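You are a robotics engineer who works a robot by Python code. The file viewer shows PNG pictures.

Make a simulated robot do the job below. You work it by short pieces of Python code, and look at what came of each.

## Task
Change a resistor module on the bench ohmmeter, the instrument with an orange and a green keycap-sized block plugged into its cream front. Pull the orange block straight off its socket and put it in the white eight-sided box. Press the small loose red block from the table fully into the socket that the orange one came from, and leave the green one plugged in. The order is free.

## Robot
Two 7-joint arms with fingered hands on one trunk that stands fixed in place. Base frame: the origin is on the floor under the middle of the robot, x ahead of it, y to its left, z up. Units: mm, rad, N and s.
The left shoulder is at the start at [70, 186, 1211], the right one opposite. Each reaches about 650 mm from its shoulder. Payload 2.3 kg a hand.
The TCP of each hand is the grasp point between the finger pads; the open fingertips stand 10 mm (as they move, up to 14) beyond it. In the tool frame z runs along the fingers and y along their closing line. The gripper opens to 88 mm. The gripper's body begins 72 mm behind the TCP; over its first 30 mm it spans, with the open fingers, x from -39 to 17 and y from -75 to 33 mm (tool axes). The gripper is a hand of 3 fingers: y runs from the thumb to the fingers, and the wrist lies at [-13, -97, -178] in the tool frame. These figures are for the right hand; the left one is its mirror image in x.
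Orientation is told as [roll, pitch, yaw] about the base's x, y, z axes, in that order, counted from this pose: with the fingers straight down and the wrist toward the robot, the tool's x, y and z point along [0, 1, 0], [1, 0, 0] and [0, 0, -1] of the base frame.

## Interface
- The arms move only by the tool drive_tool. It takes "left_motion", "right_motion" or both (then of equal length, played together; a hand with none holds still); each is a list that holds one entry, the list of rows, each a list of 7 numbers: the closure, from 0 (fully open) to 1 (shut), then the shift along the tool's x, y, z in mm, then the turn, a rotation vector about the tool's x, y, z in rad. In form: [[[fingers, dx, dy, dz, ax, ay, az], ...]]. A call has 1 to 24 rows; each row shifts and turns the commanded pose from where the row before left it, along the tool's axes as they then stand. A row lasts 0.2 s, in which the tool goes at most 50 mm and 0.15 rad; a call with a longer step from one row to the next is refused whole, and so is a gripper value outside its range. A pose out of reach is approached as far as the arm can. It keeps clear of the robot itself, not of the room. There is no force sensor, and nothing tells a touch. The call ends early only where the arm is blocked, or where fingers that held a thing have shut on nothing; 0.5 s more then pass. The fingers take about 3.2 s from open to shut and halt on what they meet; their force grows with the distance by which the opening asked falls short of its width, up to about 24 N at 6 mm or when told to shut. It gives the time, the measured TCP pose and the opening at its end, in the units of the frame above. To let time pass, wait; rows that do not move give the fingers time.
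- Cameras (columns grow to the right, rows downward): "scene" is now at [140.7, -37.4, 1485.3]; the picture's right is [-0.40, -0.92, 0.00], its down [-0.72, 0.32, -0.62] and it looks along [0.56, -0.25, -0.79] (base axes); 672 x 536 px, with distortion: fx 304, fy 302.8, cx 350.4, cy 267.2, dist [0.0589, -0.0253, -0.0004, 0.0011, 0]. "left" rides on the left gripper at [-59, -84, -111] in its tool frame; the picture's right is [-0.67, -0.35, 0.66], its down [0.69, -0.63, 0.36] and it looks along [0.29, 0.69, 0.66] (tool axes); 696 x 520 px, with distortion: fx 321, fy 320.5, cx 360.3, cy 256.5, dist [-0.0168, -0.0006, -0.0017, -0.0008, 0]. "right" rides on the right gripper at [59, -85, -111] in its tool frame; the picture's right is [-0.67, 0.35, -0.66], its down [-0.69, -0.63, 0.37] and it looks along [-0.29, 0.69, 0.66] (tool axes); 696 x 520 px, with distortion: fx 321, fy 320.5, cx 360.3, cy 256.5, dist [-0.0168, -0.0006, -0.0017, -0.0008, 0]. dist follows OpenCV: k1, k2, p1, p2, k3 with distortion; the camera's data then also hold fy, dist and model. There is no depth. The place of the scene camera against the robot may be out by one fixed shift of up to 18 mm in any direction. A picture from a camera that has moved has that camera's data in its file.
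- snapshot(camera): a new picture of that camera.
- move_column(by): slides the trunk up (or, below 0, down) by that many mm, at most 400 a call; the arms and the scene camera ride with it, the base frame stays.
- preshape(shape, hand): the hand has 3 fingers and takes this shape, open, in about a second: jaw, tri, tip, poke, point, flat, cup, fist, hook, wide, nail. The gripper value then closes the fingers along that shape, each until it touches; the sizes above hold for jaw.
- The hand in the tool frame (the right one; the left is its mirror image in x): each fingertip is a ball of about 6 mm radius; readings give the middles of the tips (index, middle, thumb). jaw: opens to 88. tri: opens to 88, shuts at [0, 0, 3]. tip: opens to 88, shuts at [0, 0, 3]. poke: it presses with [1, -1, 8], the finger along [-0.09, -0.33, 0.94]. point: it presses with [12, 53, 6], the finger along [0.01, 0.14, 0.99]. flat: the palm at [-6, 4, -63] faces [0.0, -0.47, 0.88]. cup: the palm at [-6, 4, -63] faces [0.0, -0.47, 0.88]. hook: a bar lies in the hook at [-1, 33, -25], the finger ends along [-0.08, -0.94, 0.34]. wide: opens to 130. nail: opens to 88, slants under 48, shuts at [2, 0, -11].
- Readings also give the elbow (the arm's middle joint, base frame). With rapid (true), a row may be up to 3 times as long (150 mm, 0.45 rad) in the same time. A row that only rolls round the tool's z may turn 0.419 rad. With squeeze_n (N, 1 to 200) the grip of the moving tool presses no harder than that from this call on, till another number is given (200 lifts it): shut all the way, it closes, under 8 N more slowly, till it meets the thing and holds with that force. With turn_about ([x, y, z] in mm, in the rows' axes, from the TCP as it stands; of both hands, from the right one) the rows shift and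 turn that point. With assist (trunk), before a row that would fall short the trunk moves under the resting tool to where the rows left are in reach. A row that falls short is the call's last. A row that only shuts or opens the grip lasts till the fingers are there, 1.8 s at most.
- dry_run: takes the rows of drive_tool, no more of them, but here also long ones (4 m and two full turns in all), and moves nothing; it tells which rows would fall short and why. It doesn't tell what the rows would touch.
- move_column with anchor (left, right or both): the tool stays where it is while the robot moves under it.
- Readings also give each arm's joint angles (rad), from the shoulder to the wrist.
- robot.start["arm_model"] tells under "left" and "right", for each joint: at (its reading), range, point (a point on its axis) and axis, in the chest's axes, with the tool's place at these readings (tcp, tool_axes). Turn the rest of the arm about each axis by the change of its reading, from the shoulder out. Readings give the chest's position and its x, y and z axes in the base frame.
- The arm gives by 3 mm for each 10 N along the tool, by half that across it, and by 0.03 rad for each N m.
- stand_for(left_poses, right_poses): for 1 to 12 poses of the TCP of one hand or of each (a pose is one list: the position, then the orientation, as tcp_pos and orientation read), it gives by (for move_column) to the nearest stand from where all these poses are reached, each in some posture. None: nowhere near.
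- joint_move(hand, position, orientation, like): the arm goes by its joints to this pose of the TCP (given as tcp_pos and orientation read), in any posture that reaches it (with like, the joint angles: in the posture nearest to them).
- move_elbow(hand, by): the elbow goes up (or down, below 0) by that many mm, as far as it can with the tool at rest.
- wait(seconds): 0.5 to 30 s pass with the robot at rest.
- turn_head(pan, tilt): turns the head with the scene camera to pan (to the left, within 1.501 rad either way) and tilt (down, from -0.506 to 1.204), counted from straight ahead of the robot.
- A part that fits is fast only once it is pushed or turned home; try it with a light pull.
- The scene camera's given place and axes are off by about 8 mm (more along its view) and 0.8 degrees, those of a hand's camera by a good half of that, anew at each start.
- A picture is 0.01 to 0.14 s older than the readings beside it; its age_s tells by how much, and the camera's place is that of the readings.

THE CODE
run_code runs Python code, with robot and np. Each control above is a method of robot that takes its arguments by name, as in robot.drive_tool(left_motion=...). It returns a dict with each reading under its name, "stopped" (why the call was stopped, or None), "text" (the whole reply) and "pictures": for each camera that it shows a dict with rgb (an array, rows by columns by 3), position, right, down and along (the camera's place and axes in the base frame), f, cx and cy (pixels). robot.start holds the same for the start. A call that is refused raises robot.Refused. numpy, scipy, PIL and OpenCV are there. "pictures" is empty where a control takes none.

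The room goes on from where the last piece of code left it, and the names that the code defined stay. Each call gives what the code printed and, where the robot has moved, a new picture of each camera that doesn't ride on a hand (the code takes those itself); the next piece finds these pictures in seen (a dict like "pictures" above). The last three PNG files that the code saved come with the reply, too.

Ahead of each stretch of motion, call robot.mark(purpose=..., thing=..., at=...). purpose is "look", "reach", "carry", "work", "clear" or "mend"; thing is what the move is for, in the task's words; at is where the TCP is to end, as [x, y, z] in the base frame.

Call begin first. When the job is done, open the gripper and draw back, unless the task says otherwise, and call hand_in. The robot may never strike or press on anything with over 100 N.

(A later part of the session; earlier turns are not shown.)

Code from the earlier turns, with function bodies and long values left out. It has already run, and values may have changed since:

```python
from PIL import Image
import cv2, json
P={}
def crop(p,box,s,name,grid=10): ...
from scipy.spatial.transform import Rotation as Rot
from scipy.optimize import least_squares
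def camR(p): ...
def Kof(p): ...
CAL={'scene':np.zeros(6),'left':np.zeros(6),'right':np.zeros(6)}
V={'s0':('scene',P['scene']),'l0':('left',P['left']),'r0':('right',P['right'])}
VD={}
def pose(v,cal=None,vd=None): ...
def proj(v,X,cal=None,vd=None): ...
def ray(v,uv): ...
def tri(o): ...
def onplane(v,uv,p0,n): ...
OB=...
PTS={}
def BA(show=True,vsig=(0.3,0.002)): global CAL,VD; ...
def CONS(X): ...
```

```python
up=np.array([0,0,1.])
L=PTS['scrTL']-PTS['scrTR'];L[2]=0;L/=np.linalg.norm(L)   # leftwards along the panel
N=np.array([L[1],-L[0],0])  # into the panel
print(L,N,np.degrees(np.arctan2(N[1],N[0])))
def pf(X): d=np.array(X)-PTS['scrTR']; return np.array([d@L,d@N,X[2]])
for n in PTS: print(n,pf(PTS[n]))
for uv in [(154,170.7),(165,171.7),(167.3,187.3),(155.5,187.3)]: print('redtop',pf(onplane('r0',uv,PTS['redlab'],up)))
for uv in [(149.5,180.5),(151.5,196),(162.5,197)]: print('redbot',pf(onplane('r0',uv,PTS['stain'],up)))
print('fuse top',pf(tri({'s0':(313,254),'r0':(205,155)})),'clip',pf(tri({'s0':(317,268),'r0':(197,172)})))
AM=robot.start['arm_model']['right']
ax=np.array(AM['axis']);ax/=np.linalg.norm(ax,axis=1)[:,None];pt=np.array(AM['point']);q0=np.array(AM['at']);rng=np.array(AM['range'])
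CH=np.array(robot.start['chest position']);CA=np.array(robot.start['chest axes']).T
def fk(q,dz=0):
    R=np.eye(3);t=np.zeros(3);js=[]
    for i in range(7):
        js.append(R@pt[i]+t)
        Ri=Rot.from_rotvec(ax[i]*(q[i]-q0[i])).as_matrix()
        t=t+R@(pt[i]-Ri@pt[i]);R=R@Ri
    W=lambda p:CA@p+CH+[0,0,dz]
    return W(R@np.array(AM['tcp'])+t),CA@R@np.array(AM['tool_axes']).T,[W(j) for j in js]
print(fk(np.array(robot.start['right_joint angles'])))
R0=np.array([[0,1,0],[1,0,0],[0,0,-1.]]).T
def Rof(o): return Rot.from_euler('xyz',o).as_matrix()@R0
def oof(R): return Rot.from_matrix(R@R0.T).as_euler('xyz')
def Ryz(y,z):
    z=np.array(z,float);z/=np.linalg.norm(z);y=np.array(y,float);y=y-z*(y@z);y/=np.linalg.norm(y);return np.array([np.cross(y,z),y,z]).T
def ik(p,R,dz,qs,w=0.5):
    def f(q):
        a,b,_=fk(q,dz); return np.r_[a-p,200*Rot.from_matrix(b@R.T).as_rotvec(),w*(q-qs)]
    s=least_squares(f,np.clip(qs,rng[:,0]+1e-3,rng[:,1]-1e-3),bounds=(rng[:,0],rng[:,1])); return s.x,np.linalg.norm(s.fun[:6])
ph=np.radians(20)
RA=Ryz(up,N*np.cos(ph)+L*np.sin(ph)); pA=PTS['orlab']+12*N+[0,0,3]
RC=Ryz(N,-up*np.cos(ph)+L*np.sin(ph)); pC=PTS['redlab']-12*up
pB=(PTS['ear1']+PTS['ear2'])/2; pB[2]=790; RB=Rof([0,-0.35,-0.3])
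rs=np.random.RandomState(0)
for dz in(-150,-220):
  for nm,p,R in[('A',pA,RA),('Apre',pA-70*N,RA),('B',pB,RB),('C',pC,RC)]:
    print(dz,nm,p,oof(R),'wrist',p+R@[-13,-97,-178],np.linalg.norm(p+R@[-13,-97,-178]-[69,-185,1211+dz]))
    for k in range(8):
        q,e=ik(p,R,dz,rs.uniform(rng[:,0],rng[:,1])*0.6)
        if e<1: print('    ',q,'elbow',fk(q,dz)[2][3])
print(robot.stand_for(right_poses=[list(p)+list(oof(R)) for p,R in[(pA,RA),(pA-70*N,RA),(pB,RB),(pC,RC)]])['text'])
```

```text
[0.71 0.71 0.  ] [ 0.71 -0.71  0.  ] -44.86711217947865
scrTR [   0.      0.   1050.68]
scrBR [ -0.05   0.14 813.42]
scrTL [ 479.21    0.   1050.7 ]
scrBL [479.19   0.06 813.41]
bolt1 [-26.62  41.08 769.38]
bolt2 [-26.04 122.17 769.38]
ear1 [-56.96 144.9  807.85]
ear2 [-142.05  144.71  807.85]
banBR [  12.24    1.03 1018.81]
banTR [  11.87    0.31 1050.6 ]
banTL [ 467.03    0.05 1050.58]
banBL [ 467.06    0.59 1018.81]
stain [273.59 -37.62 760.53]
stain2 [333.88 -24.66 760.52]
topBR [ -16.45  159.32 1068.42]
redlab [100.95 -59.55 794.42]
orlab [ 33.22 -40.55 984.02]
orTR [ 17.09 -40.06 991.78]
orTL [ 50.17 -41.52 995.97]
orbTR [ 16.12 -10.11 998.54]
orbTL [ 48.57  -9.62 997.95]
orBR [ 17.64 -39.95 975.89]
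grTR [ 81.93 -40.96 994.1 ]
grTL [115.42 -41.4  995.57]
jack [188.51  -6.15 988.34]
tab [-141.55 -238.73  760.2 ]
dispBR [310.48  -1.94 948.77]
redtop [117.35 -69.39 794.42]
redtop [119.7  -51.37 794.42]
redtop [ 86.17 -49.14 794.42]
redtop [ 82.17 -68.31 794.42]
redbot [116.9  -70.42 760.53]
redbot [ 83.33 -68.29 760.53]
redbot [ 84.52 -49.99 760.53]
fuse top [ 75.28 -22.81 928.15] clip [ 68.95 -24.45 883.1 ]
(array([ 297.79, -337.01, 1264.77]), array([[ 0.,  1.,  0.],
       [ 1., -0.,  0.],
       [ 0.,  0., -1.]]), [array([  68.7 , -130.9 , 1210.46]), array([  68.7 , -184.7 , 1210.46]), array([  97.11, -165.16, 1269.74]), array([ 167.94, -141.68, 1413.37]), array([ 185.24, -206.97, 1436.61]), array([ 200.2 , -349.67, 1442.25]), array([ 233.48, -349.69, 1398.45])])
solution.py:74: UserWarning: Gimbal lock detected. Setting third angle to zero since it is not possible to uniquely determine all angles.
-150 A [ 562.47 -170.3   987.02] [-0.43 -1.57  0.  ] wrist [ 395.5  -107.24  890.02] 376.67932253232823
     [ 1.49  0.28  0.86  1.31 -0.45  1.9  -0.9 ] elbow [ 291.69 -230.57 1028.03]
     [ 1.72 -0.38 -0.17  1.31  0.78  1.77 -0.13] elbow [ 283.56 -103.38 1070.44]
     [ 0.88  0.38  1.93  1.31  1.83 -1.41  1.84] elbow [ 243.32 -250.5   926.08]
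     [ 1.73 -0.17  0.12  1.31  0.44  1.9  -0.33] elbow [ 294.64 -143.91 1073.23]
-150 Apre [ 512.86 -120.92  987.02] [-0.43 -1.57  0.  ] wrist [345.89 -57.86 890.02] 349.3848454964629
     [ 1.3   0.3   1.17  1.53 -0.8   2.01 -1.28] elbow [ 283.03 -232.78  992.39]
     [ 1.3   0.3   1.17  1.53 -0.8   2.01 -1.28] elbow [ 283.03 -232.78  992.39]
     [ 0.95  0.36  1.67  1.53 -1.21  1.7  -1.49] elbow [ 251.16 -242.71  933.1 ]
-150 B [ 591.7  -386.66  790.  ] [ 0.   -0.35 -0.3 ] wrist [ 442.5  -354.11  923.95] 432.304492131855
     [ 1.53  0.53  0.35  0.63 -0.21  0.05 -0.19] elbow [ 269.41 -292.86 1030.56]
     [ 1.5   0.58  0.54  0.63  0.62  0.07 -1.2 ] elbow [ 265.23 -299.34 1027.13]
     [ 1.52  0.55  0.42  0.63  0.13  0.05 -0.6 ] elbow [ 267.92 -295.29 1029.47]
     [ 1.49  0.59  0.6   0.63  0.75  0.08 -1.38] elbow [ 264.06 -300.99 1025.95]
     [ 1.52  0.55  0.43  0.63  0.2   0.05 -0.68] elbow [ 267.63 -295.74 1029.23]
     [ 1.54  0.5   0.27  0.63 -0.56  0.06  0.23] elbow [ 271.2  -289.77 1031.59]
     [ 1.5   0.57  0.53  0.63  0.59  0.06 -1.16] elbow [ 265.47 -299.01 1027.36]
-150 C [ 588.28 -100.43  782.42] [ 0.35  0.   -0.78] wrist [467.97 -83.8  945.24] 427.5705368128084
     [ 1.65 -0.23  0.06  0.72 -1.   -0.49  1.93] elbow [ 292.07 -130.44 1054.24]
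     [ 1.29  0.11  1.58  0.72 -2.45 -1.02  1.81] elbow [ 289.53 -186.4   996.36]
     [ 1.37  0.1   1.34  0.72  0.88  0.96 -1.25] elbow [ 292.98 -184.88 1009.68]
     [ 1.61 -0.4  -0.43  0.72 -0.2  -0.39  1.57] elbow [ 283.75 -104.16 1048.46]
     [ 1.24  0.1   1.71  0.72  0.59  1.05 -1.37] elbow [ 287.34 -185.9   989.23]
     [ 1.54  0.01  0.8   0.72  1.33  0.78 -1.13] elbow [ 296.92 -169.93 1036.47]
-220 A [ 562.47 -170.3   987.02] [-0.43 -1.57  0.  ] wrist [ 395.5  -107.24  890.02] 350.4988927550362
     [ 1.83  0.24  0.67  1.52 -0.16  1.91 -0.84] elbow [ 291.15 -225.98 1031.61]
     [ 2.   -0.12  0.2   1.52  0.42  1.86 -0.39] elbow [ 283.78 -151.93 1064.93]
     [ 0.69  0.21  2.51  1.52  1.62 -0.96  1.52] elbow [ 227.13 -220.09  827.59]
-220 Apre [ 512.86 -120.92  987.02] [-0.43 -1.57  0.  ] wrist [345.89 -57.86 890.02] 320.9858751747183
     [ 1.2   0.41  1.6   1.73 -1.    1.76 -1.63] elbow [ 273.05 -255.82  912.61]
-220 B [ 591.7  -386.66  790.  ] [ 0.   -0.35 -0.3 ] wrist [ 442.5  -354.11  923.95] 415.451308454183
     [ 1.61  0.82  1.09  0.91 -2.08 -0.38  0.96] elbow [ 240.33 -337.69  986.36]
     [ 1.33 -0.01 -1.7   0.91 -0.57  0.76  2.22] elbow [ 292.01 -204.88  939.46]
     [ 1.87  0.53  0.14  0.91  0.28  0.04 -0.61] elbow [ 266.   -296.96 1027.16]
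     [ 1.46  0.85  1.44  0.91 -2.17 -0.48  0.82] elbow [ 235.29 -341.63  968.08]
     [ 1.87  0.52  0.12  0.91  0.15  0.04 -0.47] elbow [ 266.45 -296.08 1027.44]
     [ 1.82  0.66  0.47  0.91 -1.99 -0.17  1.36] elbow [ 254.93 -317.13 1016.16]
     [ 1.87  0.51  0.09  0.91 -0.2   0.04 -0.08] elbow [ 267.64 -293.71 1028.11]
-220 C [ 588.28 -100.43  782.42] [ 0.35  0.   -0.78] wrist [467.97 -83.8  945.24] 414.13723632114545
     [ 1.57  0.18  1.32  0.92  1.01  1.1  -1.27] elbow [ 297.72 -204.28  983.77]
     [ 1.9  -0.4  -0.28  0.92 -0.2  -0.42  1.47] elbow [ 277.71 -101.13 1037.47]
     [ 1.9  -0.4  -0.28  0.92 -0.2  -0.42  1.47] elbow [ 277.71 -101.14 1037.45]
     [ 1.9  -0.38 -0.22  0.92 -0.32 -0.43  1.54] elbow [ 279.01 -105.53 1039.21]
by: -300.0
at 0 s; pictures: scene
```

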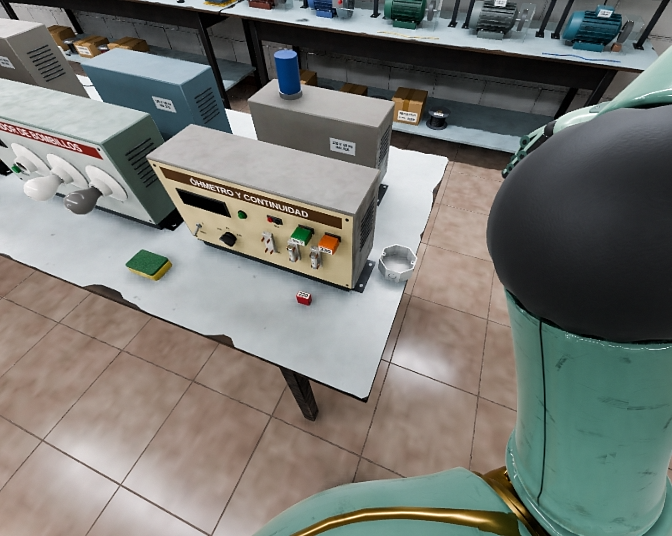

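```python
import warnings; warnings.filterwarnings('ignore')
for phd in(20,25,30):
    ph=np.radians(phd)
    RA=Ryz(up,N*np.cos(ph)+L*np.sin(ph)); RC=Ryz(N,-up*np.cos(ph)+L*np.sin(ph))
    out=[]
    for nm,p,R in[('A',pA,RA),('Aout',pA-45*N,RA),('Apre',pA-90*RA[:,2],RA),('B',pB,RB),('C',pC,RC)]:
        res=[]
        for dz in(-150,-200,-250,-300):
            r=robot.stand_for(right_poses=[[float(x) for x in list(p-[0,0,dz])+list(oof(R))]]); res.append(r.get('by'))
        out.append((nm,res))
    print(phd,out)
ph=np.radians(25)
RA=Ryz(up,N*np.cos(ph)+L*np.sin(ph)); RC=Ryz(N,-up*np.cos(ph)+L*np.sin(ph))
def ik3(p,R,dz,q3,qs):
    def f(q):
        a,b,_=fk(q,dz); return np.r_[a-p,200*Rot.from_matrix(b@R.T).as_rotvec(),100*(q[2]-q3)]
    s=least_squares(f,qs); return s.x
for nm,p,R in[('A',pA,RA),('Apre',pA-90*RA[:,2],RA)]:
    for q3 in(0.4,0.8,1.2,1.6,2.0,2.3):
        q=ik3(p,R,-230,q3,np.array([1.2,.4,1.6,1.7,-1,1.7,-1.6])); print(nm,q,fk(q,-230)[2][3])
```

```text
20 [('A', [-100.0, 0.0, 0.0, 0.0]), ('Aout', [0.0, 0.0, 0.0, 0.0]), ('Apre', [0.0, 0.0, 0.0, 0.0]), ('B', [-100.0, -100.0, 0.0, 0.0]), ('C', [-100.0, -100.0, 0.0, 0.0])]
25 [('A', [-100.0, 0.0, 0.0, 0.0]), ('Aout', [0.0, 0.0, 0.0, 0.0]), ('Apre', [0.0, 0.0, 0.0, 0.0]), ('B', [-100.0, -100.0, 0.0, 0.0]), ('C', [-100.0, -100.0, 0.0, 0.0])]
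30 [('A', [-100.0, 0.0, 0.0, 0.0]), ('Aout', [0.0, 0.0, 0.0, 0.0]), ('Apre', [0.0, 0.0, 0.0, 0.0]), ('B', [-100.0, -100.0, 0.0, 0.0]), ('C', [-100.0, -100.0, 0.0, 0.0])]
A [ 2.    0.11  0.4   1.6   0.06  1.88 -0.56] [ 285.18 -201.68 1056.14]
A [ 1.81  0.39  0.8   1.6  -0.37  1.83 -0.92] [ 284.5  -255.7  1016.09]
A [ 1.55  0.53  1.2   1.6  -0.68  1.68 -1.18] [ 276.45 -282.58  968.68]
A [ 1.28  0.57  1.6   1.6  -0.92  1.49 -1.36] [ 264.7  -289.71  921.82]
A [ 1.    0.52  2.    1.6  -1.13  1.27 -1.49] [ 249.89 -280.04  875.77]
A [ 0.81  0.41  2.3   1.6  -1.29  1.07 -1.58] [ 236.49 -259.62  842.21]
Apre [ 2.14 -0.05  0.4   2.04  0.32  2.23 -0.43] [ 271.98 -165.34 1086.2 ]
Apre [ 1.86  0.37  0.8   2.04 -0.39  2.21 -1.1 ] [ 283.64 -251.09 1028.12]
Apre [ 1.53  0.56  1.2   2.04 -0.79  2.   -1.47] [ 273.56 -287.8   963.63]
Apre [ 1.18  0.61  1.6   2.04 -1.02  1.75 -1.67] [ 254.74 -296.77  904.9 ]
Apre [ 0.83  0.54  2.    2.04 -1.2   1.46 -1.81] [ 228.52 -284.52  848.65]
Apre [ 0.59  0.39  2.3   2.04 -1.34  1.19 -1.9 ] [ 201.87 -256.73  807.38]
at 0 s; pictures: scene
```

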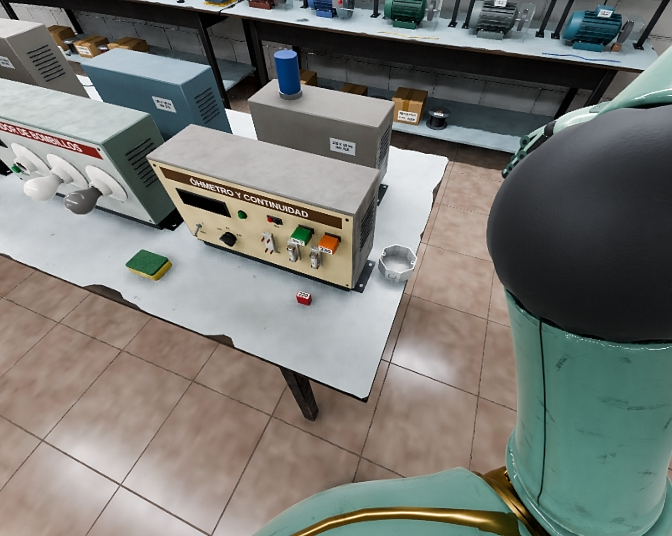

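```python
DZ=-250
qs=np.array(robot.start['right_joint angles'])
pPre=pA-80*RA[:,2]
qg=ik3(pPre,RA,DZ,1.6,np.array([1.2,.4,1.6,1.7,-1,1.7,-1.6])); print(qg,pPre)
qf=qg+np.array([0,0,0,0,np.pi,-2*qg[5],np.pi])
for g in (qg,qf):
  for s in np.linspace(0,1,11):
    q=qs+(g-qs)*s; p,R,js=fk(q,DZ); print(round(s,1),p,'pf',pf(p),'z',R[:,2],'elbow',js[3],'wrist',js[5])
  print()
# straight line in space, least joint change
from scipy.spatial.transform import Slerp
p0,Rs,_=fk(qs,DZ); q=qs.copy()
sl=Slerp([0,1],Rot.from_matrix([Rs,RA]))
for s in np.linspace(0,1,15):
    q,e=ik(p0+(pPre-p0)*s,sl(s).as_matrix(),DZ,q,w=2); print(round(s,2),q,round(e,1),fk(q,DZ)[2][3])
```

```text
[ 1.27  0.62  1.6   2.03 -0.94  1.73 -1.66] [ 487.23 -143.11  987.02]
0.0 [ 297.79 -337.01 1014.77] pf [-271.66  -98.53 1014.77] z [ 0.  0. -1.] elbow [ 167.94 -141.68 1163.37] wrist [ 200.2  -349.67 1192.25]
0.1 [ 343.39 -286.69  933.7 ] pf [-203.83 -101.71  933.7 ] z [-0.07  0.08 -0.99] elbow [ 203.   -160.75 1145.56] wrist [ 276.35 -357.25 1111.78]
0.2 [ 362.54 -217.67  864.39] pf [-141.4  -136.83  864.39] z [-0.08  0.24 -0.97] elbow [ 233.04 -177.95 1121.15] wrist [ 323.98 -341.46 1020.51]
0.3 [ 363.53 -138.88  820.8 ] pf [ -84.86 -191.71  820.8 ] z [-0.03  0.47 -0.88] elbow [ 256.9  -193.47 1092.29] wrist [ 343.52 -305.96  934.24]
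0.4 [358.53 -62.65 809.85] pf [ -34.36 -249.03  809.85] z [ 0.06  0.71 -0.7 ] elbow [ 274.16 -207.73 1061.13] wrist [ 341.22 -257.    865.65]
0.5 [359.46  -2.36 829.29] pf [   9.02 -290.9   829.29] z [ 0.23  0.87 -0.44] elbow [ 284.96 -221.35 1029.49] wrist [ 326.73 -202.52  822.04]
0.6 [373.7   30.76 868.91] pf [  42.55 -304.17  868.91] z [ 0.45  0.88 -0.16] elbow [ 289.79 -234.99  998.79] wrist [ 310.05 -150.94  804.73]
0.7 [401.48  30.5  914.55] pf [  61.96 -284.31  914.55] z [0.7  0.71 0.06] elbow [ 289.19 -249.28  970.02] wrist [ 298.89 -109.93  809.94]
0.8 [436.31  -3.04 953.35] pf [  62.76 -235.96  953.35] z [0.9  0.4  0.16] elbow [ 283.67 -264.64  943.87] wrist [297.02 -85.28 830.78]
0.9 [468.12 -64.05 977.8 ] pf [  41.96 -170.37  977.8 ] z [0.99 0.03 0.12] elbow [ 273.6  -281.28  920.87] wrist [303.93 -80.13 859.6 ]
1.0 [ 487.23 -143.11  987.02] pf [  -0.59 -101.05  987.02] z [ 0.94 -0.34 -0.  ] elbow [ 259.29 -299.1   901.57] wrist [315.65 -94.59 890.09]

0.0 [ 297.79 -337.01 1014.77] pf [-271.66  -98.53 1014.77] z [ 0.  0. -1.] elbow [ 167.94 -141.68 1163.37] wrist [ 200.2  -349.67 1192.25]
0.1 [ 409.94 -337.52  960.26] pf [-192.91  -18.69  960.26] z [ 0.22  0.07 -0.97] elbow [ 203.   -160.75 1145.56] wrist [ 276.36 -357.25 1111.77]
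0.2 [ 477.36 -328.97  888.16] pf [-139.28   23.07  888.16] z [ 0.35  0.19 -0.92] elbow [ 233.04 -177.95 1121.15] wrist [ 324.   -341.45 1020.49]
0.3 [ 487.01 -312.58  790.86] pf [-120.85   18.35  790.86] z [ 0.38  0.3  -0.88] elbow [ 256.9  -193.47 1092.29] wrist [ 343.54 -305.93  934.24]
0.4 [ 435.55 -260.11  685.97] pf [-119.98  -55.14  685.97] z [ 0.28  0.45 -0.85] elbow [ 274.16 -207.73 1061.13] wrist [ 341.26 -256.97  865.65]
0.5 [ 345.16 -151.56  626.46] pf [-106.81 -195.79  626.46] z [ 0.13  0.68 -0.72] elbow [ 284.96 -221.35 1029.49] wrist [ 326.79 -202.49  822.04]
0.6 [269.21 -13.3  661.31] pf [ -62.39 -347.15  661.31] z [ 0.09  0.92 -0.38] elbow [ 289.79 -234.99  998.79] wrist [ 310.12 -150.93  804.73]
0.7 [261.3   87.67 783.09] pf [   3.59 -423.98  783.09] z [0.27 0.96 0.08] elbow [ 289.19 -249.28  970.02] wrist [ 298.97 -109.93  809.93]
0.8 [329.88  92.72 922.52] pf [  55.55 -378.94  922.52] z [0.61 0.68 0.4 ] elbow [ 283.67 -264.64  943.87] wrist [297.1  -85.3  830.75]
0.9 [ 427.22   -1.79 1000.47] pf [  57.23 -243.28 1000.47] z [0.91 0.16 0.38] elbow [ 273.6  -281.28  920.87] wrist [303.99 -80.15 859.54]
1.0 [ 487.24 -143.16  986.97] pf [  -0.62 -101.01  986.97] z [ 0.94 -0.34 -0.  ] elbow [ 259.29 -299.1   901.57] wrist [315.7  -94.6  890.01]

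0.0 [ 2.69 -0.29 -1.49  1.78 -2.03  1.54  1.68] 0.0 [ 167.94 -141.68 1163.37]
0.07 [ 2.71 -0.38 -1.47  1.92 -1.92  1.47  1.64] 0.0 [ 163.8  -121.01 1159.89]
0.14 [ 2.97 -0.4  -1.18  2.04 -1.95  1.17  1.67] 1.5 [ 115.49 -114.82 1174.47]
0.21 [ 2.97 -0.4  -1.14  2.12 -1.79  1.13  1.56] 13.9 [ 116.23 -114.5  1174.2 ]
0.29 [ 2.97 -0.4  -1.09  2.22 -1.58  1.09  1.39] 24.3 [ 117.27 -114.   1173.81]
0.36 [ 2.97 -0.4  -1.    2.35 -1.31  1.08  1.17] 31.6 [ 118.82 -113.13 1173.16]
0.43 [ 2.97 -0.4  -0.87  2.49 -0.97  1.1   0.91] 34.4 [ 121.21 -111.39 1171.98]
0.5 [ 2.97 -0.4  -0.69  2.51 -0.68  1.08  0.75] 34.0 [ 123.83 -108.7  1170.36]
0.57 [ 2.97 -0.4  -0.45  2.51 -0.29  1.05  0.54] 32.2 [ 126.42 -104.44 1168.07]
0.64 [ 2.97 -0.4  -0.16  2.51  0.18  1.1   0.27] 23.5 [ 127.95  -98.55 1165.26]
0.71 [ 2.92 -0.4   0.01  2.51  0.43  1.26  0.15] 11.0 [ 137.17  -95.   1160.82]
0.79 [ 2.78 -0.4   0.08  2.48  0.55  1.51  0.13] 0.0 [ 165.03  -93.64 1148.36]
0.86 [ 2.62 -0.4   0.12  2.36  0.66  1.67  0.08] 0.0 [ 192.42  -92.66 1131.04]
0.93 [ 2.47 -0.4   0.14  2.21  0.72  1.82  0.02] 0.0 [ 216.41  -92.24 1110.5 ]
1.0 [ 2.33 -0.4   0.14  2.03  0.74  1.93 -0.04] 0.0 [ 236.73  -92.24 1087.33]
at 0 s; pictures: none, as the robot has not moved
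```

```python
ST=robot.start
def rows_for(p0,Rs,way,step=40,astep=0.13):
    # way: list of (p,R,grip[,n])
    rows=[];p=np.array(p0,float);R=Rs.copy()
    for w in way:
        p1,R1,g=np.array(w[0],float),w[1],w[2]
        rv=Rot.from_matrix(R.T@R1).as_rotvec()
        n=w[3] if len(w)>3 else max(1,int(np.ceil(max(np.linalg.norm(p1-p)/step,np.linalg.norm(rv)/astep))))
        d=(p1-p)/n
        for i in range(n):
            rows.append([float(g)]+[float(x) for x in R.T@d]+[float(x) for x in rv/n]); R=R@Rot.from_rotvec(rv/n).as_matrix()
        p=p1
    return rows
rows=rows_for(ST['right_tcp_pos'],Rof(ST['right_orientation']),[(pPre+[0,0,250],RA,0.45)])
r=robot.dry_run(right_motion=[rows]); print(len(rows),r['text']); print(r.keys())
```

```text
13 right hand would fall short: row 2, 3, 4, 5, 6, 7, 8, 9, 10, 11, 12, 13 (row 2: the arm would meet the robot's body; short by 11.0 mm and 0.07 rad; another posture of the arm reaches the last pose; with assist the robot looks for a place from which the rows are in reach)
right fingertips at the last pose, as now bent (base frame): [[490.0, -140.0, 1287.0], [486.0, -154.0, 1288.0], [487.0, -145.0, 1188.0]]
dict_keys(['stopped', 'text', 'right hand would fall short', 'right fingertips at the last pose, as now bent (base frame)', 'pictures'])
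at 0 s; pictures: scene
```

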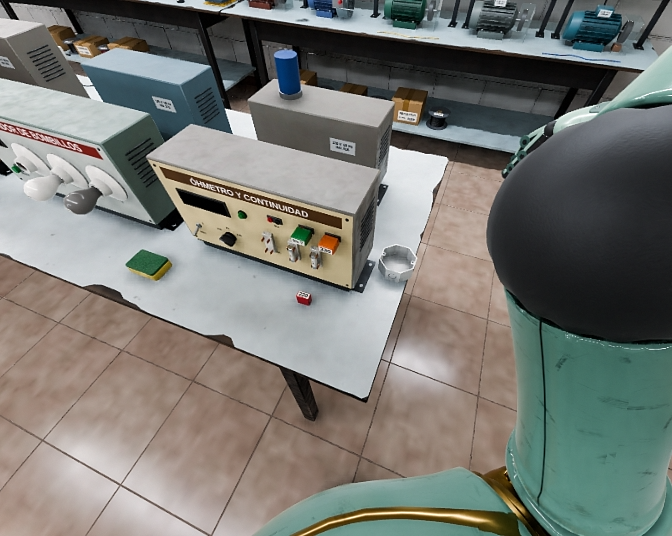

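```python
for dz in(0,-50,-100,-150,-200,-250):
  for q3 in(1.0,1.3,1.6,1.9):
    g=ik3(pPre,RA,dz,q3,np.array([1.2,.4,1.6,1.7,-1,1.7,-1.6]))
    T=[fk(qs+(g-qs)*s,dz) for s in np.linspace(0,1,30)]
    ps=np.array([t[0] for t in T]); d=ps[-1]-ps[0]; d/=np.linalg.norm(d)
    dev=np.linalg.norm(np.cross(ps-ps[0],d),axis=1).max()
    print(dz,g,'err',round(np.linalg.norm(ps[-1]-pPre),1),'dev',round(dev),'sink',round(min(ps[0,2],ps[-1,2])-ps[:,2].min()),'min wrist z',round(min(t[2][5][2] for t in T)),'elbow',T[-1][2][3])
```

```text
0 [ 0.9   0.15  1.    0.92 -0.82  2.   -0.77] err 0.0 dev 195 sink 0 min wrist z 890 elbow [ 239.85 -200.81 1057.73]
0 [ 0.77  0.21  1.3   0.92 -1.12  1.88 -0.85] err 0.0 dev 230 sink 0 min wrist z 890 elbow [ 224.07 -210.34 1042.88]
0 [ 0.64  0.22  1.6   0.92 -1.4   1.75 -0.9 ] err 0.0 dev 273 sink 0 min wrist z 890 elbow [ 206.23 -213.07 1028.36]
0 [ 0.51  0.2   1.9   0.92 -1.66  1.61 -0.9 ] err 0.0 dev 321 sink 3 min wrist z 890 elbow [ 187.58 -209.02 1015.12]
-50 [ 1.07  0.29  1.    1.31 -0.86  2.07 -0.96] err 0.0 dev 164 sink 0 min wrist z 890 elbow [ 260.11 -232.13 1042.17]
-50 [ 0.9   0.37  1.3   1.31 -1.14  1.91 -1.07] err 0.0 dev 206 sink 14 min wrist z 890 elbow [ 238.85 -245.6  1018.26]
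-50 [ 0.72  0.39  1.6   1.31 -1.37  1.73 -1.13] err 0.0 dev 255 sink 36 min wrist z 890 elbow [ 215.14 -249.33  995.36]
-50 [ 0.54  0.36  1.9   1.31 -1.6   1.55 -1.15] err 0.0 dev 310 sink 55 min wrist z 890 elbow [ 189.96 -243.77  974.22]
-100 [ 1.23  0.38  1.    1.58 -0.85  2.09 -1.1 ] err 0.0 dev 147 sink 19 min wrist z 888 elbow [ 271.95 -251.66 1026.29]
-100 [ 1.03  0.46  1.3   1.58 -1.11  1.91 -1.24] err 0.0 dev 194 sink 51 min wrist z 884 elbow [ 249.83 -267.08  995.19]
-100 [ 0.82  0.49  1.6   1.58 -1.32  1.72 -1.31] err 0.0 dev 247 sink 78 min wrist z 880 elbow [ 225.15 -271.23  965.84]
-100 [ 0.61  0.45  1.9   1.58 -1.51  1.52 -1.34] err 0.0 dev 305 sink 99 min wrist z 878 elbow [ 198.38 -265.02  938.38]
-150 [ 1.4   0.44  1.    1.78 -0.8   2.1  -1.21] err 0.0 dev 137 sink 49 min wrist z 876 elbow [ 278.88 -264.52 1012.16]
-150 [ 1.18  0.53  1.3   1.78 -1.04  1.91 -1.36] err 0.0 dev 189 sink 85 min wrist z 864 elbow [ 259.1  -281.04  974.76]
-150 [ 0.94  0.55  1.6   1.78 -1.22  1.71 -1.46] err 0.0 dev 244 sink 115 min wrist z 853 elbow [ 236.53 -285.4   939.75]
-150 [ 0.71  0.52  1.9   1.78 -1.39  1.5  -1.51] err 0.0 dev 303 sink 140 min wrist z 845 elbow [ 211.24 -278.87  906.53]
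-200 [ 1.58  0.48  1.    1.93 -0.69  2.09 -1.27] err 0.0 dev 132 sink 76 min wrist z 862 elbow [ 281.01 -272.53 1000.86]
-200 [ 1.34  0.57  1.3   1.93 -0.93  1.91 -1.45] err 0.0 dev 188 sink 116 min wrist z 844 elbow [ 266.44 -289.75  958.08]
-200 [ 1.09  0.6   1.6   1.93 -1.1   1.72 -1.58] err 0.0 dev 244 sink 148 min wrist z 828 elbow [ 248.55 -294.21  918.05]
-200 [ 0.84  0.56  1.9   1.93 -1.24  1.51 -1.66] err 0.0 dev 303 sink 177 min wrist z 815 elbow [ 227.32 -287.51  879.5 ]
-250 [ 1.78  0.5   1.    2.03 -0.54  2.06 -1.29] err 0.0 dev 132 sink 101 min wrist z 848 elbow [ 276.98 -276.87  992.13]
-250 [ 1.53  0.6   1.3   2.03 -0.77  1.9  -1.51] err 0.0 dev 189 sink 142 min wrist z 825 elbow [ 270.16 -294.57  945.51]
-250 [ 1.27  0.62  1.6   2.03 -0.94  1.73 -1.66] err 0.0 dev 245 sink 178 min wrist z 804 elbow [ 259.29 -299.1   901.57]
-250 [ 1.01  0.58  1.9   2.03 -1.07  1.53 -1.79] err 0.0 dev 304 sink 209 min wrist z 787 elbow [ 244.54 -292.29  858.55]
at 0 s; pictures: none, as the robot has not moved
```

```python
for pw in([440,-190,990],[430,-230,1000],[450,-160,990]):
 for pit in(30,45,60,75):
  for q3 in(1.0,1.3,1.6):
    Rw=Rof([0,-np.radians(pit),-0.3]); dz=-250
    g=ik3(np.array(pw),Rw,dz,q3,np.array([1.6,.6,q3,1.7,-0.3,1.2,-1.6]))
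    T=[fk(qs+(g-qs)*s,dz) for s in np.linspace(0,1,30)]
    ps=np.array([t[0] for t in T]); d=ps[-1]-ps[0]; d/=np.linalg.norm(d)
    dev=np.linalg.norm(np.cross(ps-ps[0],d),axis=1).max()
    print(pw,pit,g,'err',round(np.linalg.norm(ps[-1]-pw),1),'dev',round(dev),'sink',round(min(ps[0,2],ps[-1,2])-ps[:,2].min()),'elbow',T[-1][2][3])
```

```text
[440, -190, 990] 30 [ 2.64  0.79  1.    2.18  1.11  1.38 -1.51] err 0.0 dev 131 sink 0 elbow [ 163.09 -333.54 1108.16]
[440, -190, 990] 30 [ 2.39  0.87  1.3   2.18  1.04  1.55 -1.6 ] err 0.0 dev 99 sink 12 elbow [ 185.68 -344.67 1077.1 ]
[440, -190, 990] 30 [ 2.13  0.89  1.6   2.18  0.95  1.7  -1.7 ] err 0.0 dev 66 sink 33 elbow [ 205.71 -347.44 1047.78]
[440, -190, 990] 45 [ 2.53  0.82  1.    2.39  0.72  1.56 -1.29] err 0.0 dev 70 sink 14 elbow [ 176.49 -338.38 1093.28]
[440, -190, 990] 45 [ 2.26  0.9   1.3   2.39  0.65  1.69 -1.45] err 0.0 dev 45 sink 38 elbow [ 195.87 -349.69 1057.86]
[440, -190, 990] 45 [ 1.99  0.92  1.6   2.39  0.57  1.79 -1.6 ] err 0.0 dev 64 sink 63 elbow [ 212.17 -352.44 1024.94]
[440, -190, 990] 60 [ 2.3   0.82  1.    2.5   0.26  1.81 -1.22] err 0.0 dev 50 sink 46 elbow [ 203.62 -339.17 1064.45]
[440, -190, 990] 60 [ 2.02  0.9   1.3   2.5   0.16  1.86 -1.44] err 0.0 dev 81 sink 76 elbow [ 214.45 -350.8  1024.09]
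[440, -190, 990] 60 [ 1.74  0.93  1.6   2.5   0.06  1.88 -1.63] err 0.0 dev 119 sink 105 elbow [ 222.44 -353.6   987.21]
[440, -190, 990] 75 [ 2.    0.83  1.    2.49 -0.29  1.98 -1.32] err 0.0 dev 101 sink 89 elbow [ 226.95 -340.75 1019.51]
[440, -190, 990] 75 [ 1.72  0.91  1.3   2.49 -0.41  1.91 -1.53] err 0.0 dev 145 sink 122 elbow [ 225.38 -352.06  978.4 ]
[440, -190, 990] 75 [ 1.44  0.93  1.6   2.49 -0.51  1.83 -1.7 ] err 0.0 dev 190 sink 151 elbow [ 222.27 -354.79  941.39]
[430, -230, 1000] 30 [ 2.7   0.99  1.    2.2   1.11  1.38 -1.69] err 0.0 dev 123 sink 5 elbow [ 140.8  -364.8  1083.93]
[430, -230, 1000] 30 [ 2.45  1.05  1.3   2.2   1.05  1.52 -1.76] err 0.0 dev 91 sink 21 elbow [ 158.94 -371.54 1059.58]
[430, -230, 1000] 30 [ 2.19  1.06  1.6   2.2   1.    1.63 -1.83] err 0.0 dev 58 sink 41 elbow [ 175.43 -373.19 1037.64]
[430, -230, 1000] 45 [ 2.59  1.06  1.    2.43  0.7   1.49 -1.49] err 0.0 dev 59 sink 27 elbow [ 146.28 -374.93 1063.77]
[430, -230, 1000] 45 [ 2.33  1.12  1.3   2.43  0.66  1.58 -1.6 ] err 0.0 dev 50 sink 49 elbow [ 160.43 -380.54 1038.62]
[430, -230, 1000] 45 [ 2.06  1.13  1.6   2.43  0.62  1.66 -1.7 ] err 0.0 dev 73 sink 72 elbow [ 172.98 -381.89 1016.31]
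[430, -230, 1000] 60 [ 2.36  1.1   1.    2.57  0.2   1.66 -1.39] err 0.0 dev 66 sink 64 elbow [ 162.49 -380.14 1037.17]
[430, -230, 1000] 60 [ 2.09  1.16  1.3   2.57  0.16  1.68 -1.53] err 0.0 dev 96 sink 91 elbow [ 169.78 -385.08 1010.57]
[430, -230, 1000] 60 [ 1.81  1.17  1.6   2.57  0.13  1.7  -1.64] err 0.0 dev 132 sink 116 elbow [ 176.14 -386.25  987.18]
[430, -230, 1000] 75 [ 2.05  1.12  1.    2.57 -0.35  1.77 -1.39] err 0.0 dev 125 sink 110 elbow [ 179.43 -381.58 1003.56]
[430, -230, 1000] 75 [ 1.77  1.17  1.3   2.57 -0.4   1.72 -1.51] err 0.0 dev 164 sink 138 elbow [ 178.17 -386.28  976.65]
[430, -230, 1000] 75 [ 1.5   1.18  1.6   2.57 -0.44  1.68 -1.62] err 0.0 dev 203 sink 162 elbow [ 177.05 -387.39  953.02]
[450, -160, 990] 30 [ 2.62  0.63  1.    2.1   1.15  1.36 -1.42] err 0.0 dev 141 sink 0 elbow [ 176.95 -303.89 1124.64]
[450, -160, 990] 30 [ 2.37  0.72  1.3   2.1   1.05  1.57 -1.53] err 0.0 dev 107 sink 8 elbow [ 203.36 -318.67 1090.07]
[450, -160, 990] 30 [ 2.11  0.74  1.6   2.1   0.93  1.74 -1.64] err 0.0 dev 71 sink 30 elbow [ 226.2  -322.4  1055.92]
[450, -160, 990] 45 [ 2.52  0.64  1.    2.3   0.78  1.56 -1.19] err 0.0 dev 81 sink 7 elbow [ 192.54 -305.14 1112.24]
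[450, -160, 990] 45 [ 2.25  0.73  1.3   2.3   0.67  1.73 -1.38] err 0.0 dev 47 sink 32 elbow [ 216.9  -321.19 1071.29]
[450, -160, 990] 45 [ 1.97  0.76  1.6   2.3   0.55  1.86 -1.56] err 0.0 dev 62 sink 59 elbow [ 236.33 -325.16 1031.52]
[450, -160, 990] 60 [ 2.31  0.63  1.    2.41  0.36  1.85 -1.12] err 0.0 dev 44 sink 35 elbow [ 222.95 -303.29 1083.03]
[450, -160, 990] 60 [ 2.02  0.73  1.3   2.41  0.2   1.93 -1.38] err 0.0 dev 73 sink 68 elbow [ 238.68 -320.43 1035.04]
[450, -160, 990] 60 [ 1.73  0.75  1.6   2.41  0.04  1.96 -1.63] err 0.0 dev 114 sink 100 elbow [ 248.84 -324.62  989.64]
[450, -160, 990] 75 [ 2.02  0.64  1.    2.4  -0.17  2.06 -1.24] err 0.0 dev 84 sink 75 elbow [ 250.04 -305.33 1034.22]
[450, -160, 990] 75 [ 1.74  0.74  1.3   2.4  -0.37  1.99 -1.52] err 0.0 dev 134 sink 114 elbow [ 251.55 -322.05  984.55]
[450, -160, 990] 75 [ 1.45  0.76  1.6   2.4  -0.52  1.9  -1.74] err 0.0 dev 185 sink 148 elbow [ 248.72 -326.14  938.84]
at 0 s; pictures: none, as the robot has not moved
```

```python
fl=lambda a:[float(x) for x in a]
def show(r):
    global ST
    ST=r; print('t',r['t'],'stopped',r['stopped'],'pos',r['right_tcp_pos'],'pf',pf(r['right_tcp_pos']),'ori',r['right_orientation'],'w',r['right_width'],'\n q',r['right_joint angles'],'elbow',r['right_elbow'],'chest',r.get('chest position'),'tips',r['right_fingertips'])
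pw=np.array([462,-185,995.]); Rw=Rof([0,-np.radians(43),-0.3])
g=ik3(pw,Rw,DZ,1.45,np.array([2.2,.9,1.4,2.3,.6,1.7,-1.5]))
T=[fk(qs+(g-qs)*s,0) for s in np.linspace(0,1,30)]; ps=np.array([t[0] for t in T]); sink=min(ps[0,2],ps[-1,2])-ps[:,2].min()
print(g,sink,pf(pw),pf(pw+Rw@[20,62,9]))
assert sink<47
robot.mark(purpose='reach',thing='orange block',at=fl(pPre))
r=robot.joint_move(hand='right',position=fl(pw+[0,0,250]),orientation=fl(oof(Rw)),like=fl(g)); show(r)
rows=rows_for(ST['right_tcp_pos'],Rof(ST['right_orientation']),[(pPre+[0,0,250],RA,0.45),(pA+[0,0,250],RA,0.45)])
print(robot.dry_run(right_motion=[rows])['text'])
```

```text
[ 2.12  0.86  1.45  2.25  0.64  1.67 -1.57] 50.75409666349128 [-48.08 -89.38 995.  ] [  -6.46  -53.08 1030.7 ]
Traceback (most recent call last):
  File "code12", line 10, in <module>
    assert sink<47
           ^^^^^^^
AssertionError
at 0 s; pictures: none, as the robot has not moved
```

```python
pw=np.array([455,-178,990.]); Rw=Rof([0,-np.radians(42),-0.3])
g=ik3(pw,Rw,DZ,1.4,np.array([2.2,.9,1.4,2.3,.6,1.7,-1.5]))
T=[fk(qs+(g-qs)*s,0) for s in np.linspace(0,1,30)]; ps=np.array([t[0] for t in T]); sink=min(ps[0,2],ps[-1,2])-ps[:,2].min()
print(g,sink,pf(pw),pf(pw+Rw@[20,62,9]))
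assert sink<47
robot.mark(purpose='reach',thing='orange block',at=fl(pPre))
r=robot.joint_move(hand='right',position=fl(pw+[0,0,250]),orientation=fl(oof(Rw)),like=fl(g)); show(r)
rows=rows_for(ST['right_tcp_pos'],Rof(ST['right_orientation']),[(pPre+[0,0,250],RA,0.45),(pA+[0,0,250],RA,0.45)])
print(robot.dry_run(right_motion=[rows])['text'])
```

```text
[ 2.17  0.83  1.4   2.27  0.69  1.69 -1.51] 39.68697559131283 [-48.06 -99.28 990.  ] [  -6.15  -62.44 1024.8 ]
t 4.6 stopped None pos [454.3, -177.7, 1240.8] pf [ -48.34  -99.99 1240.8 ] ori [-0.002, -0.736, -0.299] w 87.8 
 q [2.234, 0.824, 1.351, 2.3, 0.714, 1.689, -1.468] elbow [208.8, -339.4, 1312.8] chest [4.5, 0.1, 1210.7] tips [[5.0, 49.5, 1.0], [-8.9, 50.5, 2.6], [-0.1, -50.3, 1.3]]
every row is in reach
right fingertips at the last pose, as now bent (base frame): [[567.0, -167.0, 1285.0], [563.0, -180.0, 1286.0], [564.0, -171.0, 1186.0]]
at 5 s; pictures: scene
```

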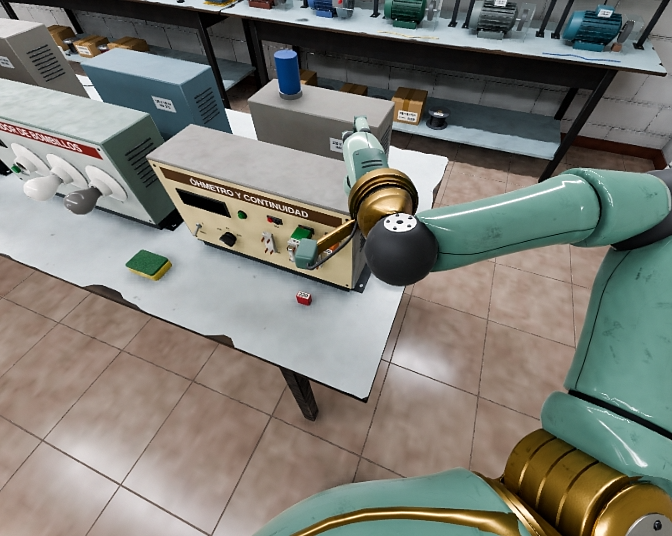

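```python
POSE={}
def snap(name,c='right'):
    p=robot.snapshot(camera=c)['pictures'][c]; V[name]=(c,p); POSE[name]=(np.array(ST['right_tcp_pos']),Rof(ST['right_orientation'])); return p
def full(p,name,s=2): 
    im=Image.fromarray(p['rgb']); im.resize((im.width*s,im.height*s),Image.BICUBIC).save(name)
full(snap('r1'),'a.png')
r=robot.move_column(by=-250); show(r)
full(snap('r2'),'b.png'); snap('s2','scene'); full(snap('l2','left'),'c.png')
```

```text
t 8.2 stopped None pos [454.2, -178.0, 991.1] pf [-48.62 -99.85 991.1 ] ori [-0.002, -0.736, -0.301] w 87.8 
 q [2.239, 0.82, 1.351, 2.29, 0.717, 1.682, -1.473] elbow [208.3, -338.2, 1060.6] chest [5.1, -0.6, 961.2] tips [[5.0, 49.5, 1.0], [-8.9, 50.5, 2.6], [-0.1, -50.3, 1.3]]
at 8 s; pictures: scene, a.png, b.png, c.png
```

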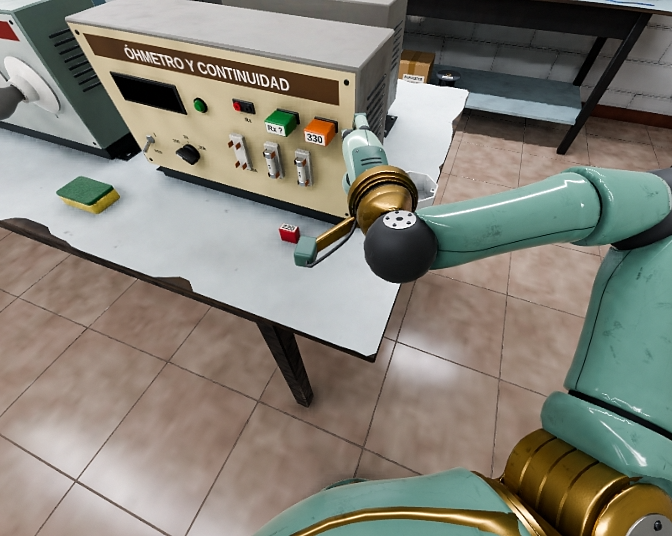

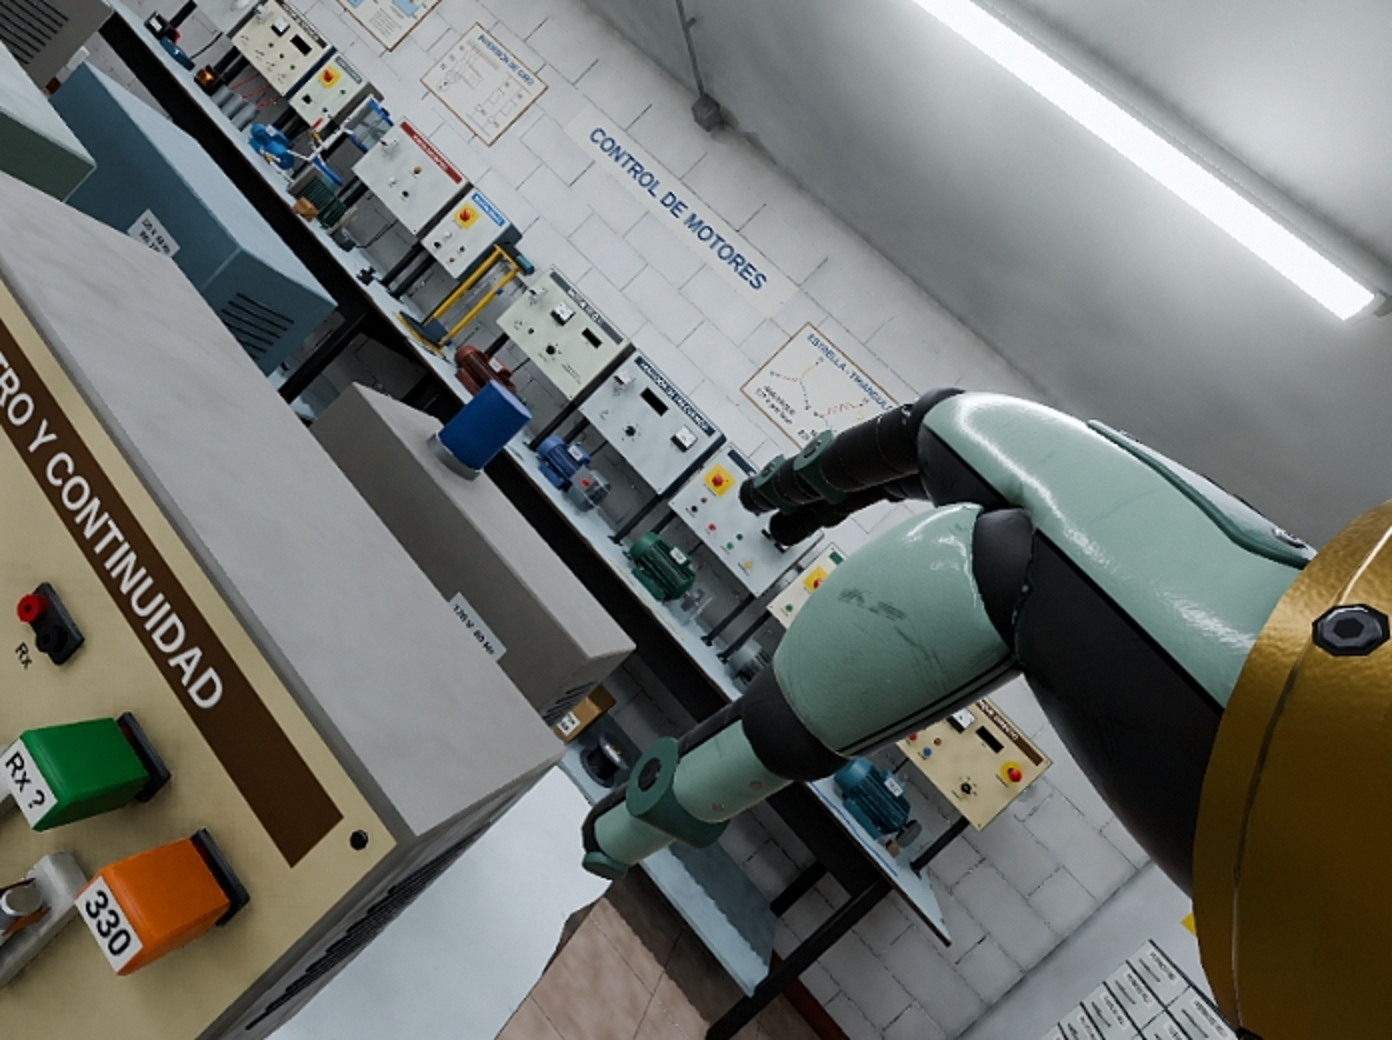

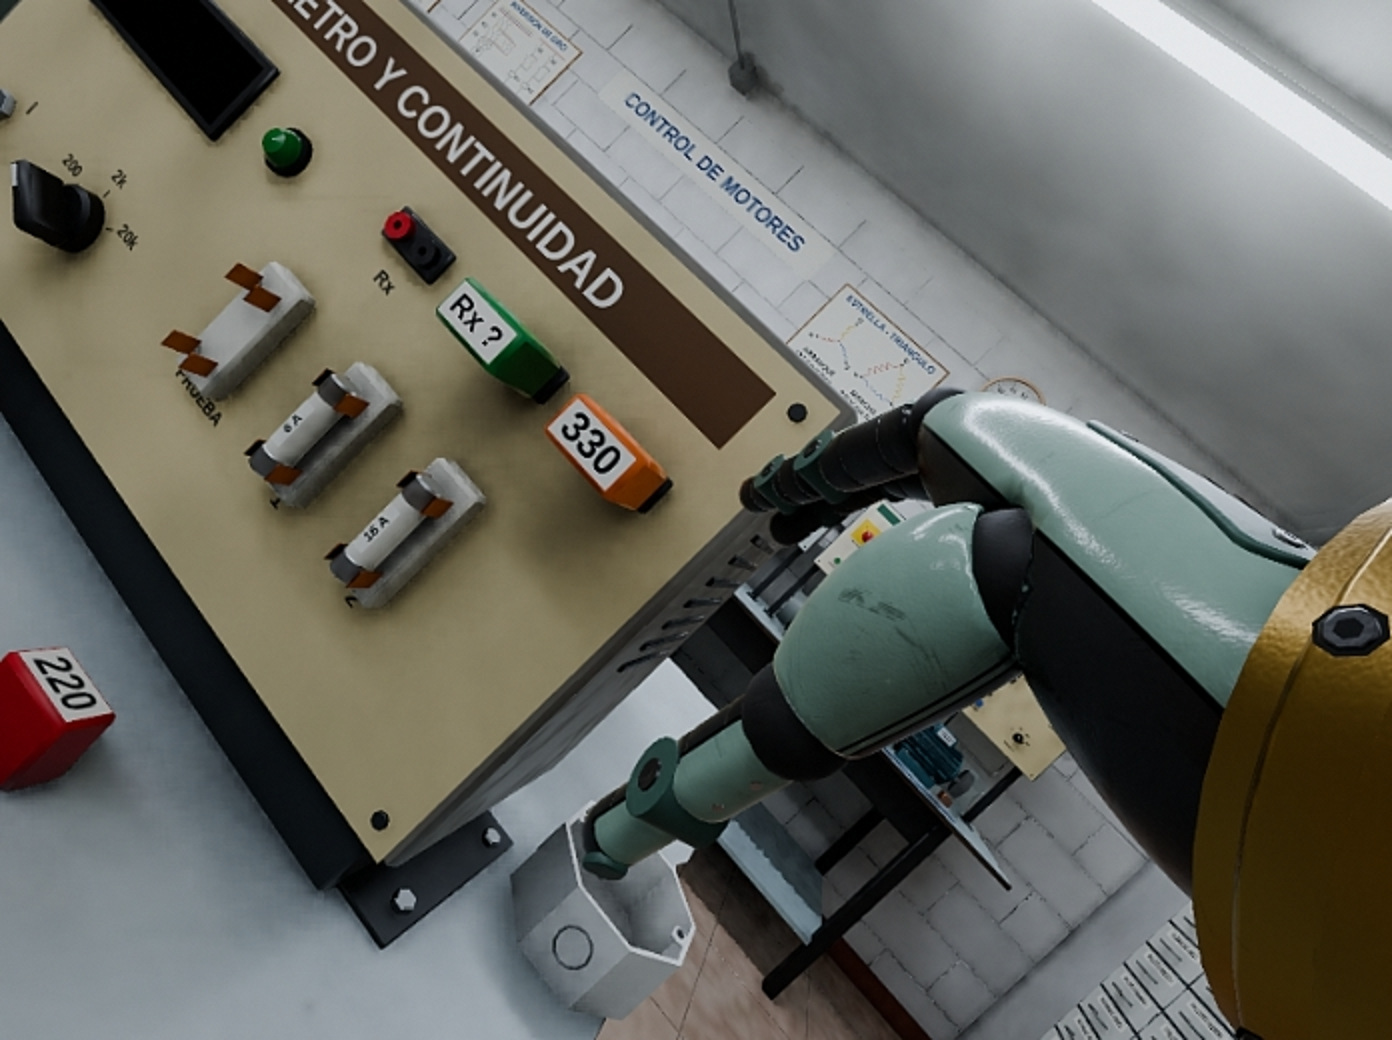

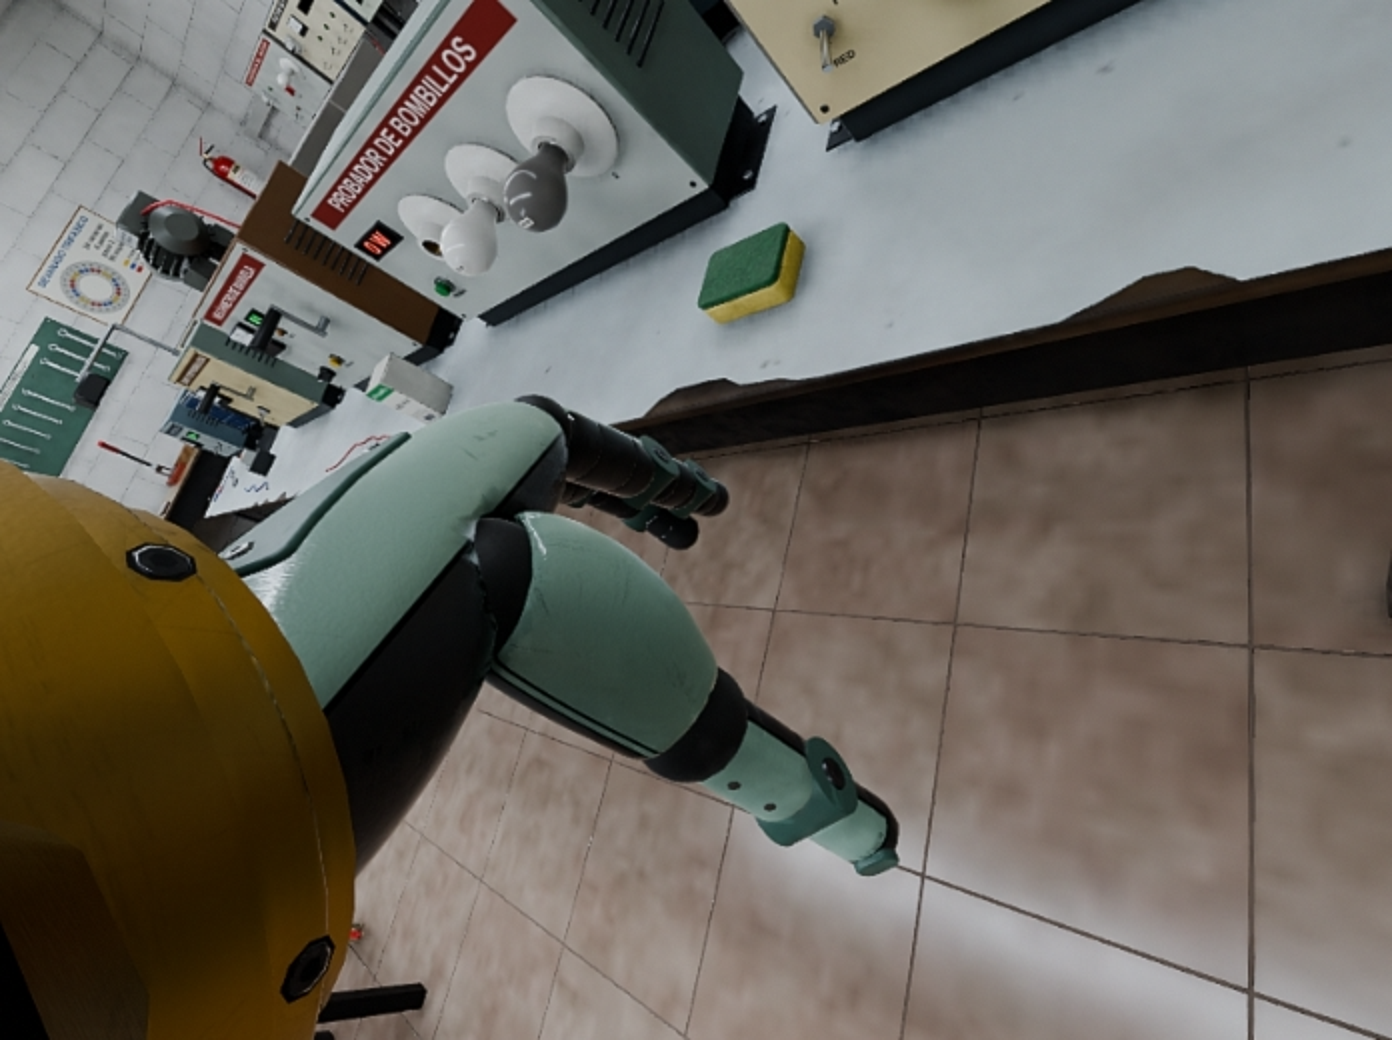

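```python
from scipy.ndimage import map_coordinates, gaussian_filter
def quad(v,c,w=2.0,chan=None,it=3):
    im=V[v][1]['rgb'].astype(float); g=im@[.299,.587,.114] if chan is None else im[:,:,chan]
    c=np.array(c,float)
    for _ in range(it):
        ls=[];m=c.mean(0)
        for i in range(4):
            a,b=c[i],c[(i+1)%4]; d=(b-a)/np.linalg.norm(b-a); n=np.array([-d[1],d[0]]); n*=np.sign(n@(a-m))
            ps=[]
            for s in np.linspace(.12,.88,20):
                ts=np.arange(-w,w+.01,.1); q=a+(b-a)*s+ts[:,None]*n
                pr=map_coordinates(g,[q[:,1],q[:,0]],order=3); gr=-np.gradient(pr); k=gr.argmax()
                ww=np.clip(gr-0.6*gr[k],0,None)*(abs(ts-ts[k])<1); ps.append((q*ww[:,None]).sum(0)/ww.sum() if ww.sum()>0 else q[k])
            l=cv2.fitLine(np.array(ps,np.float32),cv2.DIST_L1,0,.01,.01).ravel(); nn=np.array([-l[1],l[0]]); ls.append((nn,nn@l[2:]))
        c=np.array([np.linalg.solve(np.array([ls[i-1][0],ls[i][0]],float),[ls[i-1][1],ls[i][1]]) for i in range(4)]); w=min(w,1.5)
    return c
def tiles(items,name,half=45,s=6):
    out=[]
    for v,pts in items:
        pts=np.atleast_2d(pts); m=pts.mean(0).astype(int); x0,y0=m-half
        a=np.array(Image.fromarray(V[v][1]['rgb']).crop((x0,y0,x0+2*half,y0+2*half)).resize((2*half*s,)*2,Image.BICUBIC)).copy()
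        for p in pts: cv2.circle(a,(int((p[0]-x0+.5)*s),int((p[1]-y0+.5)*s)),2,(0,255,255),-1)
        cv2.putText(a,f'{v} {x0},{y0} x{s}',(3,14),0,.5,(255,0,255),1); out.append(a)
    while len(out)%3 and len(out)>3: out.append(out[0]*0)
    Image.fromarray(np.vstack([np.hstack(out[i:i+3]) for i in range(0,len(out),3)])).save(name)
h=lambda *p:[((x+.5)/2-.5,(y+.5)/2-.5) for x,y in p]
# corner order by the text: top-left, top-right, bottom-right, bottom-left
Q={('o','r1'):h((100,876),(143,946),(116,974),(75,903)),('o','r2'):h((579,400),(638,459),(606,491),(548,429)),
('g','r2'):h((467,280),(518,334),(489,364),(439,309)),('r','r2'):h((66,646),(112,711),(68,721),(20,653))}
it=[]
def addq(k,v,c,**kw):
    c=quad(v,c,**kw)
    for i in range(4): OB.setdefault(f'{k}L{i}',{})[v]=tuple(c[i])
    return (v,c)
for (k,v),c in Q.items(): it.append(addq(k,v,c))
tiles(it,'a.png',40,6)
crop(V['s2'][1],(255,70,365,250),7,'b.png')
crop(V['s2'][1],(60,15,260,175),6,'c.png')
```

```text
at 8 s; pictures: a.png, b.png, c.png
```

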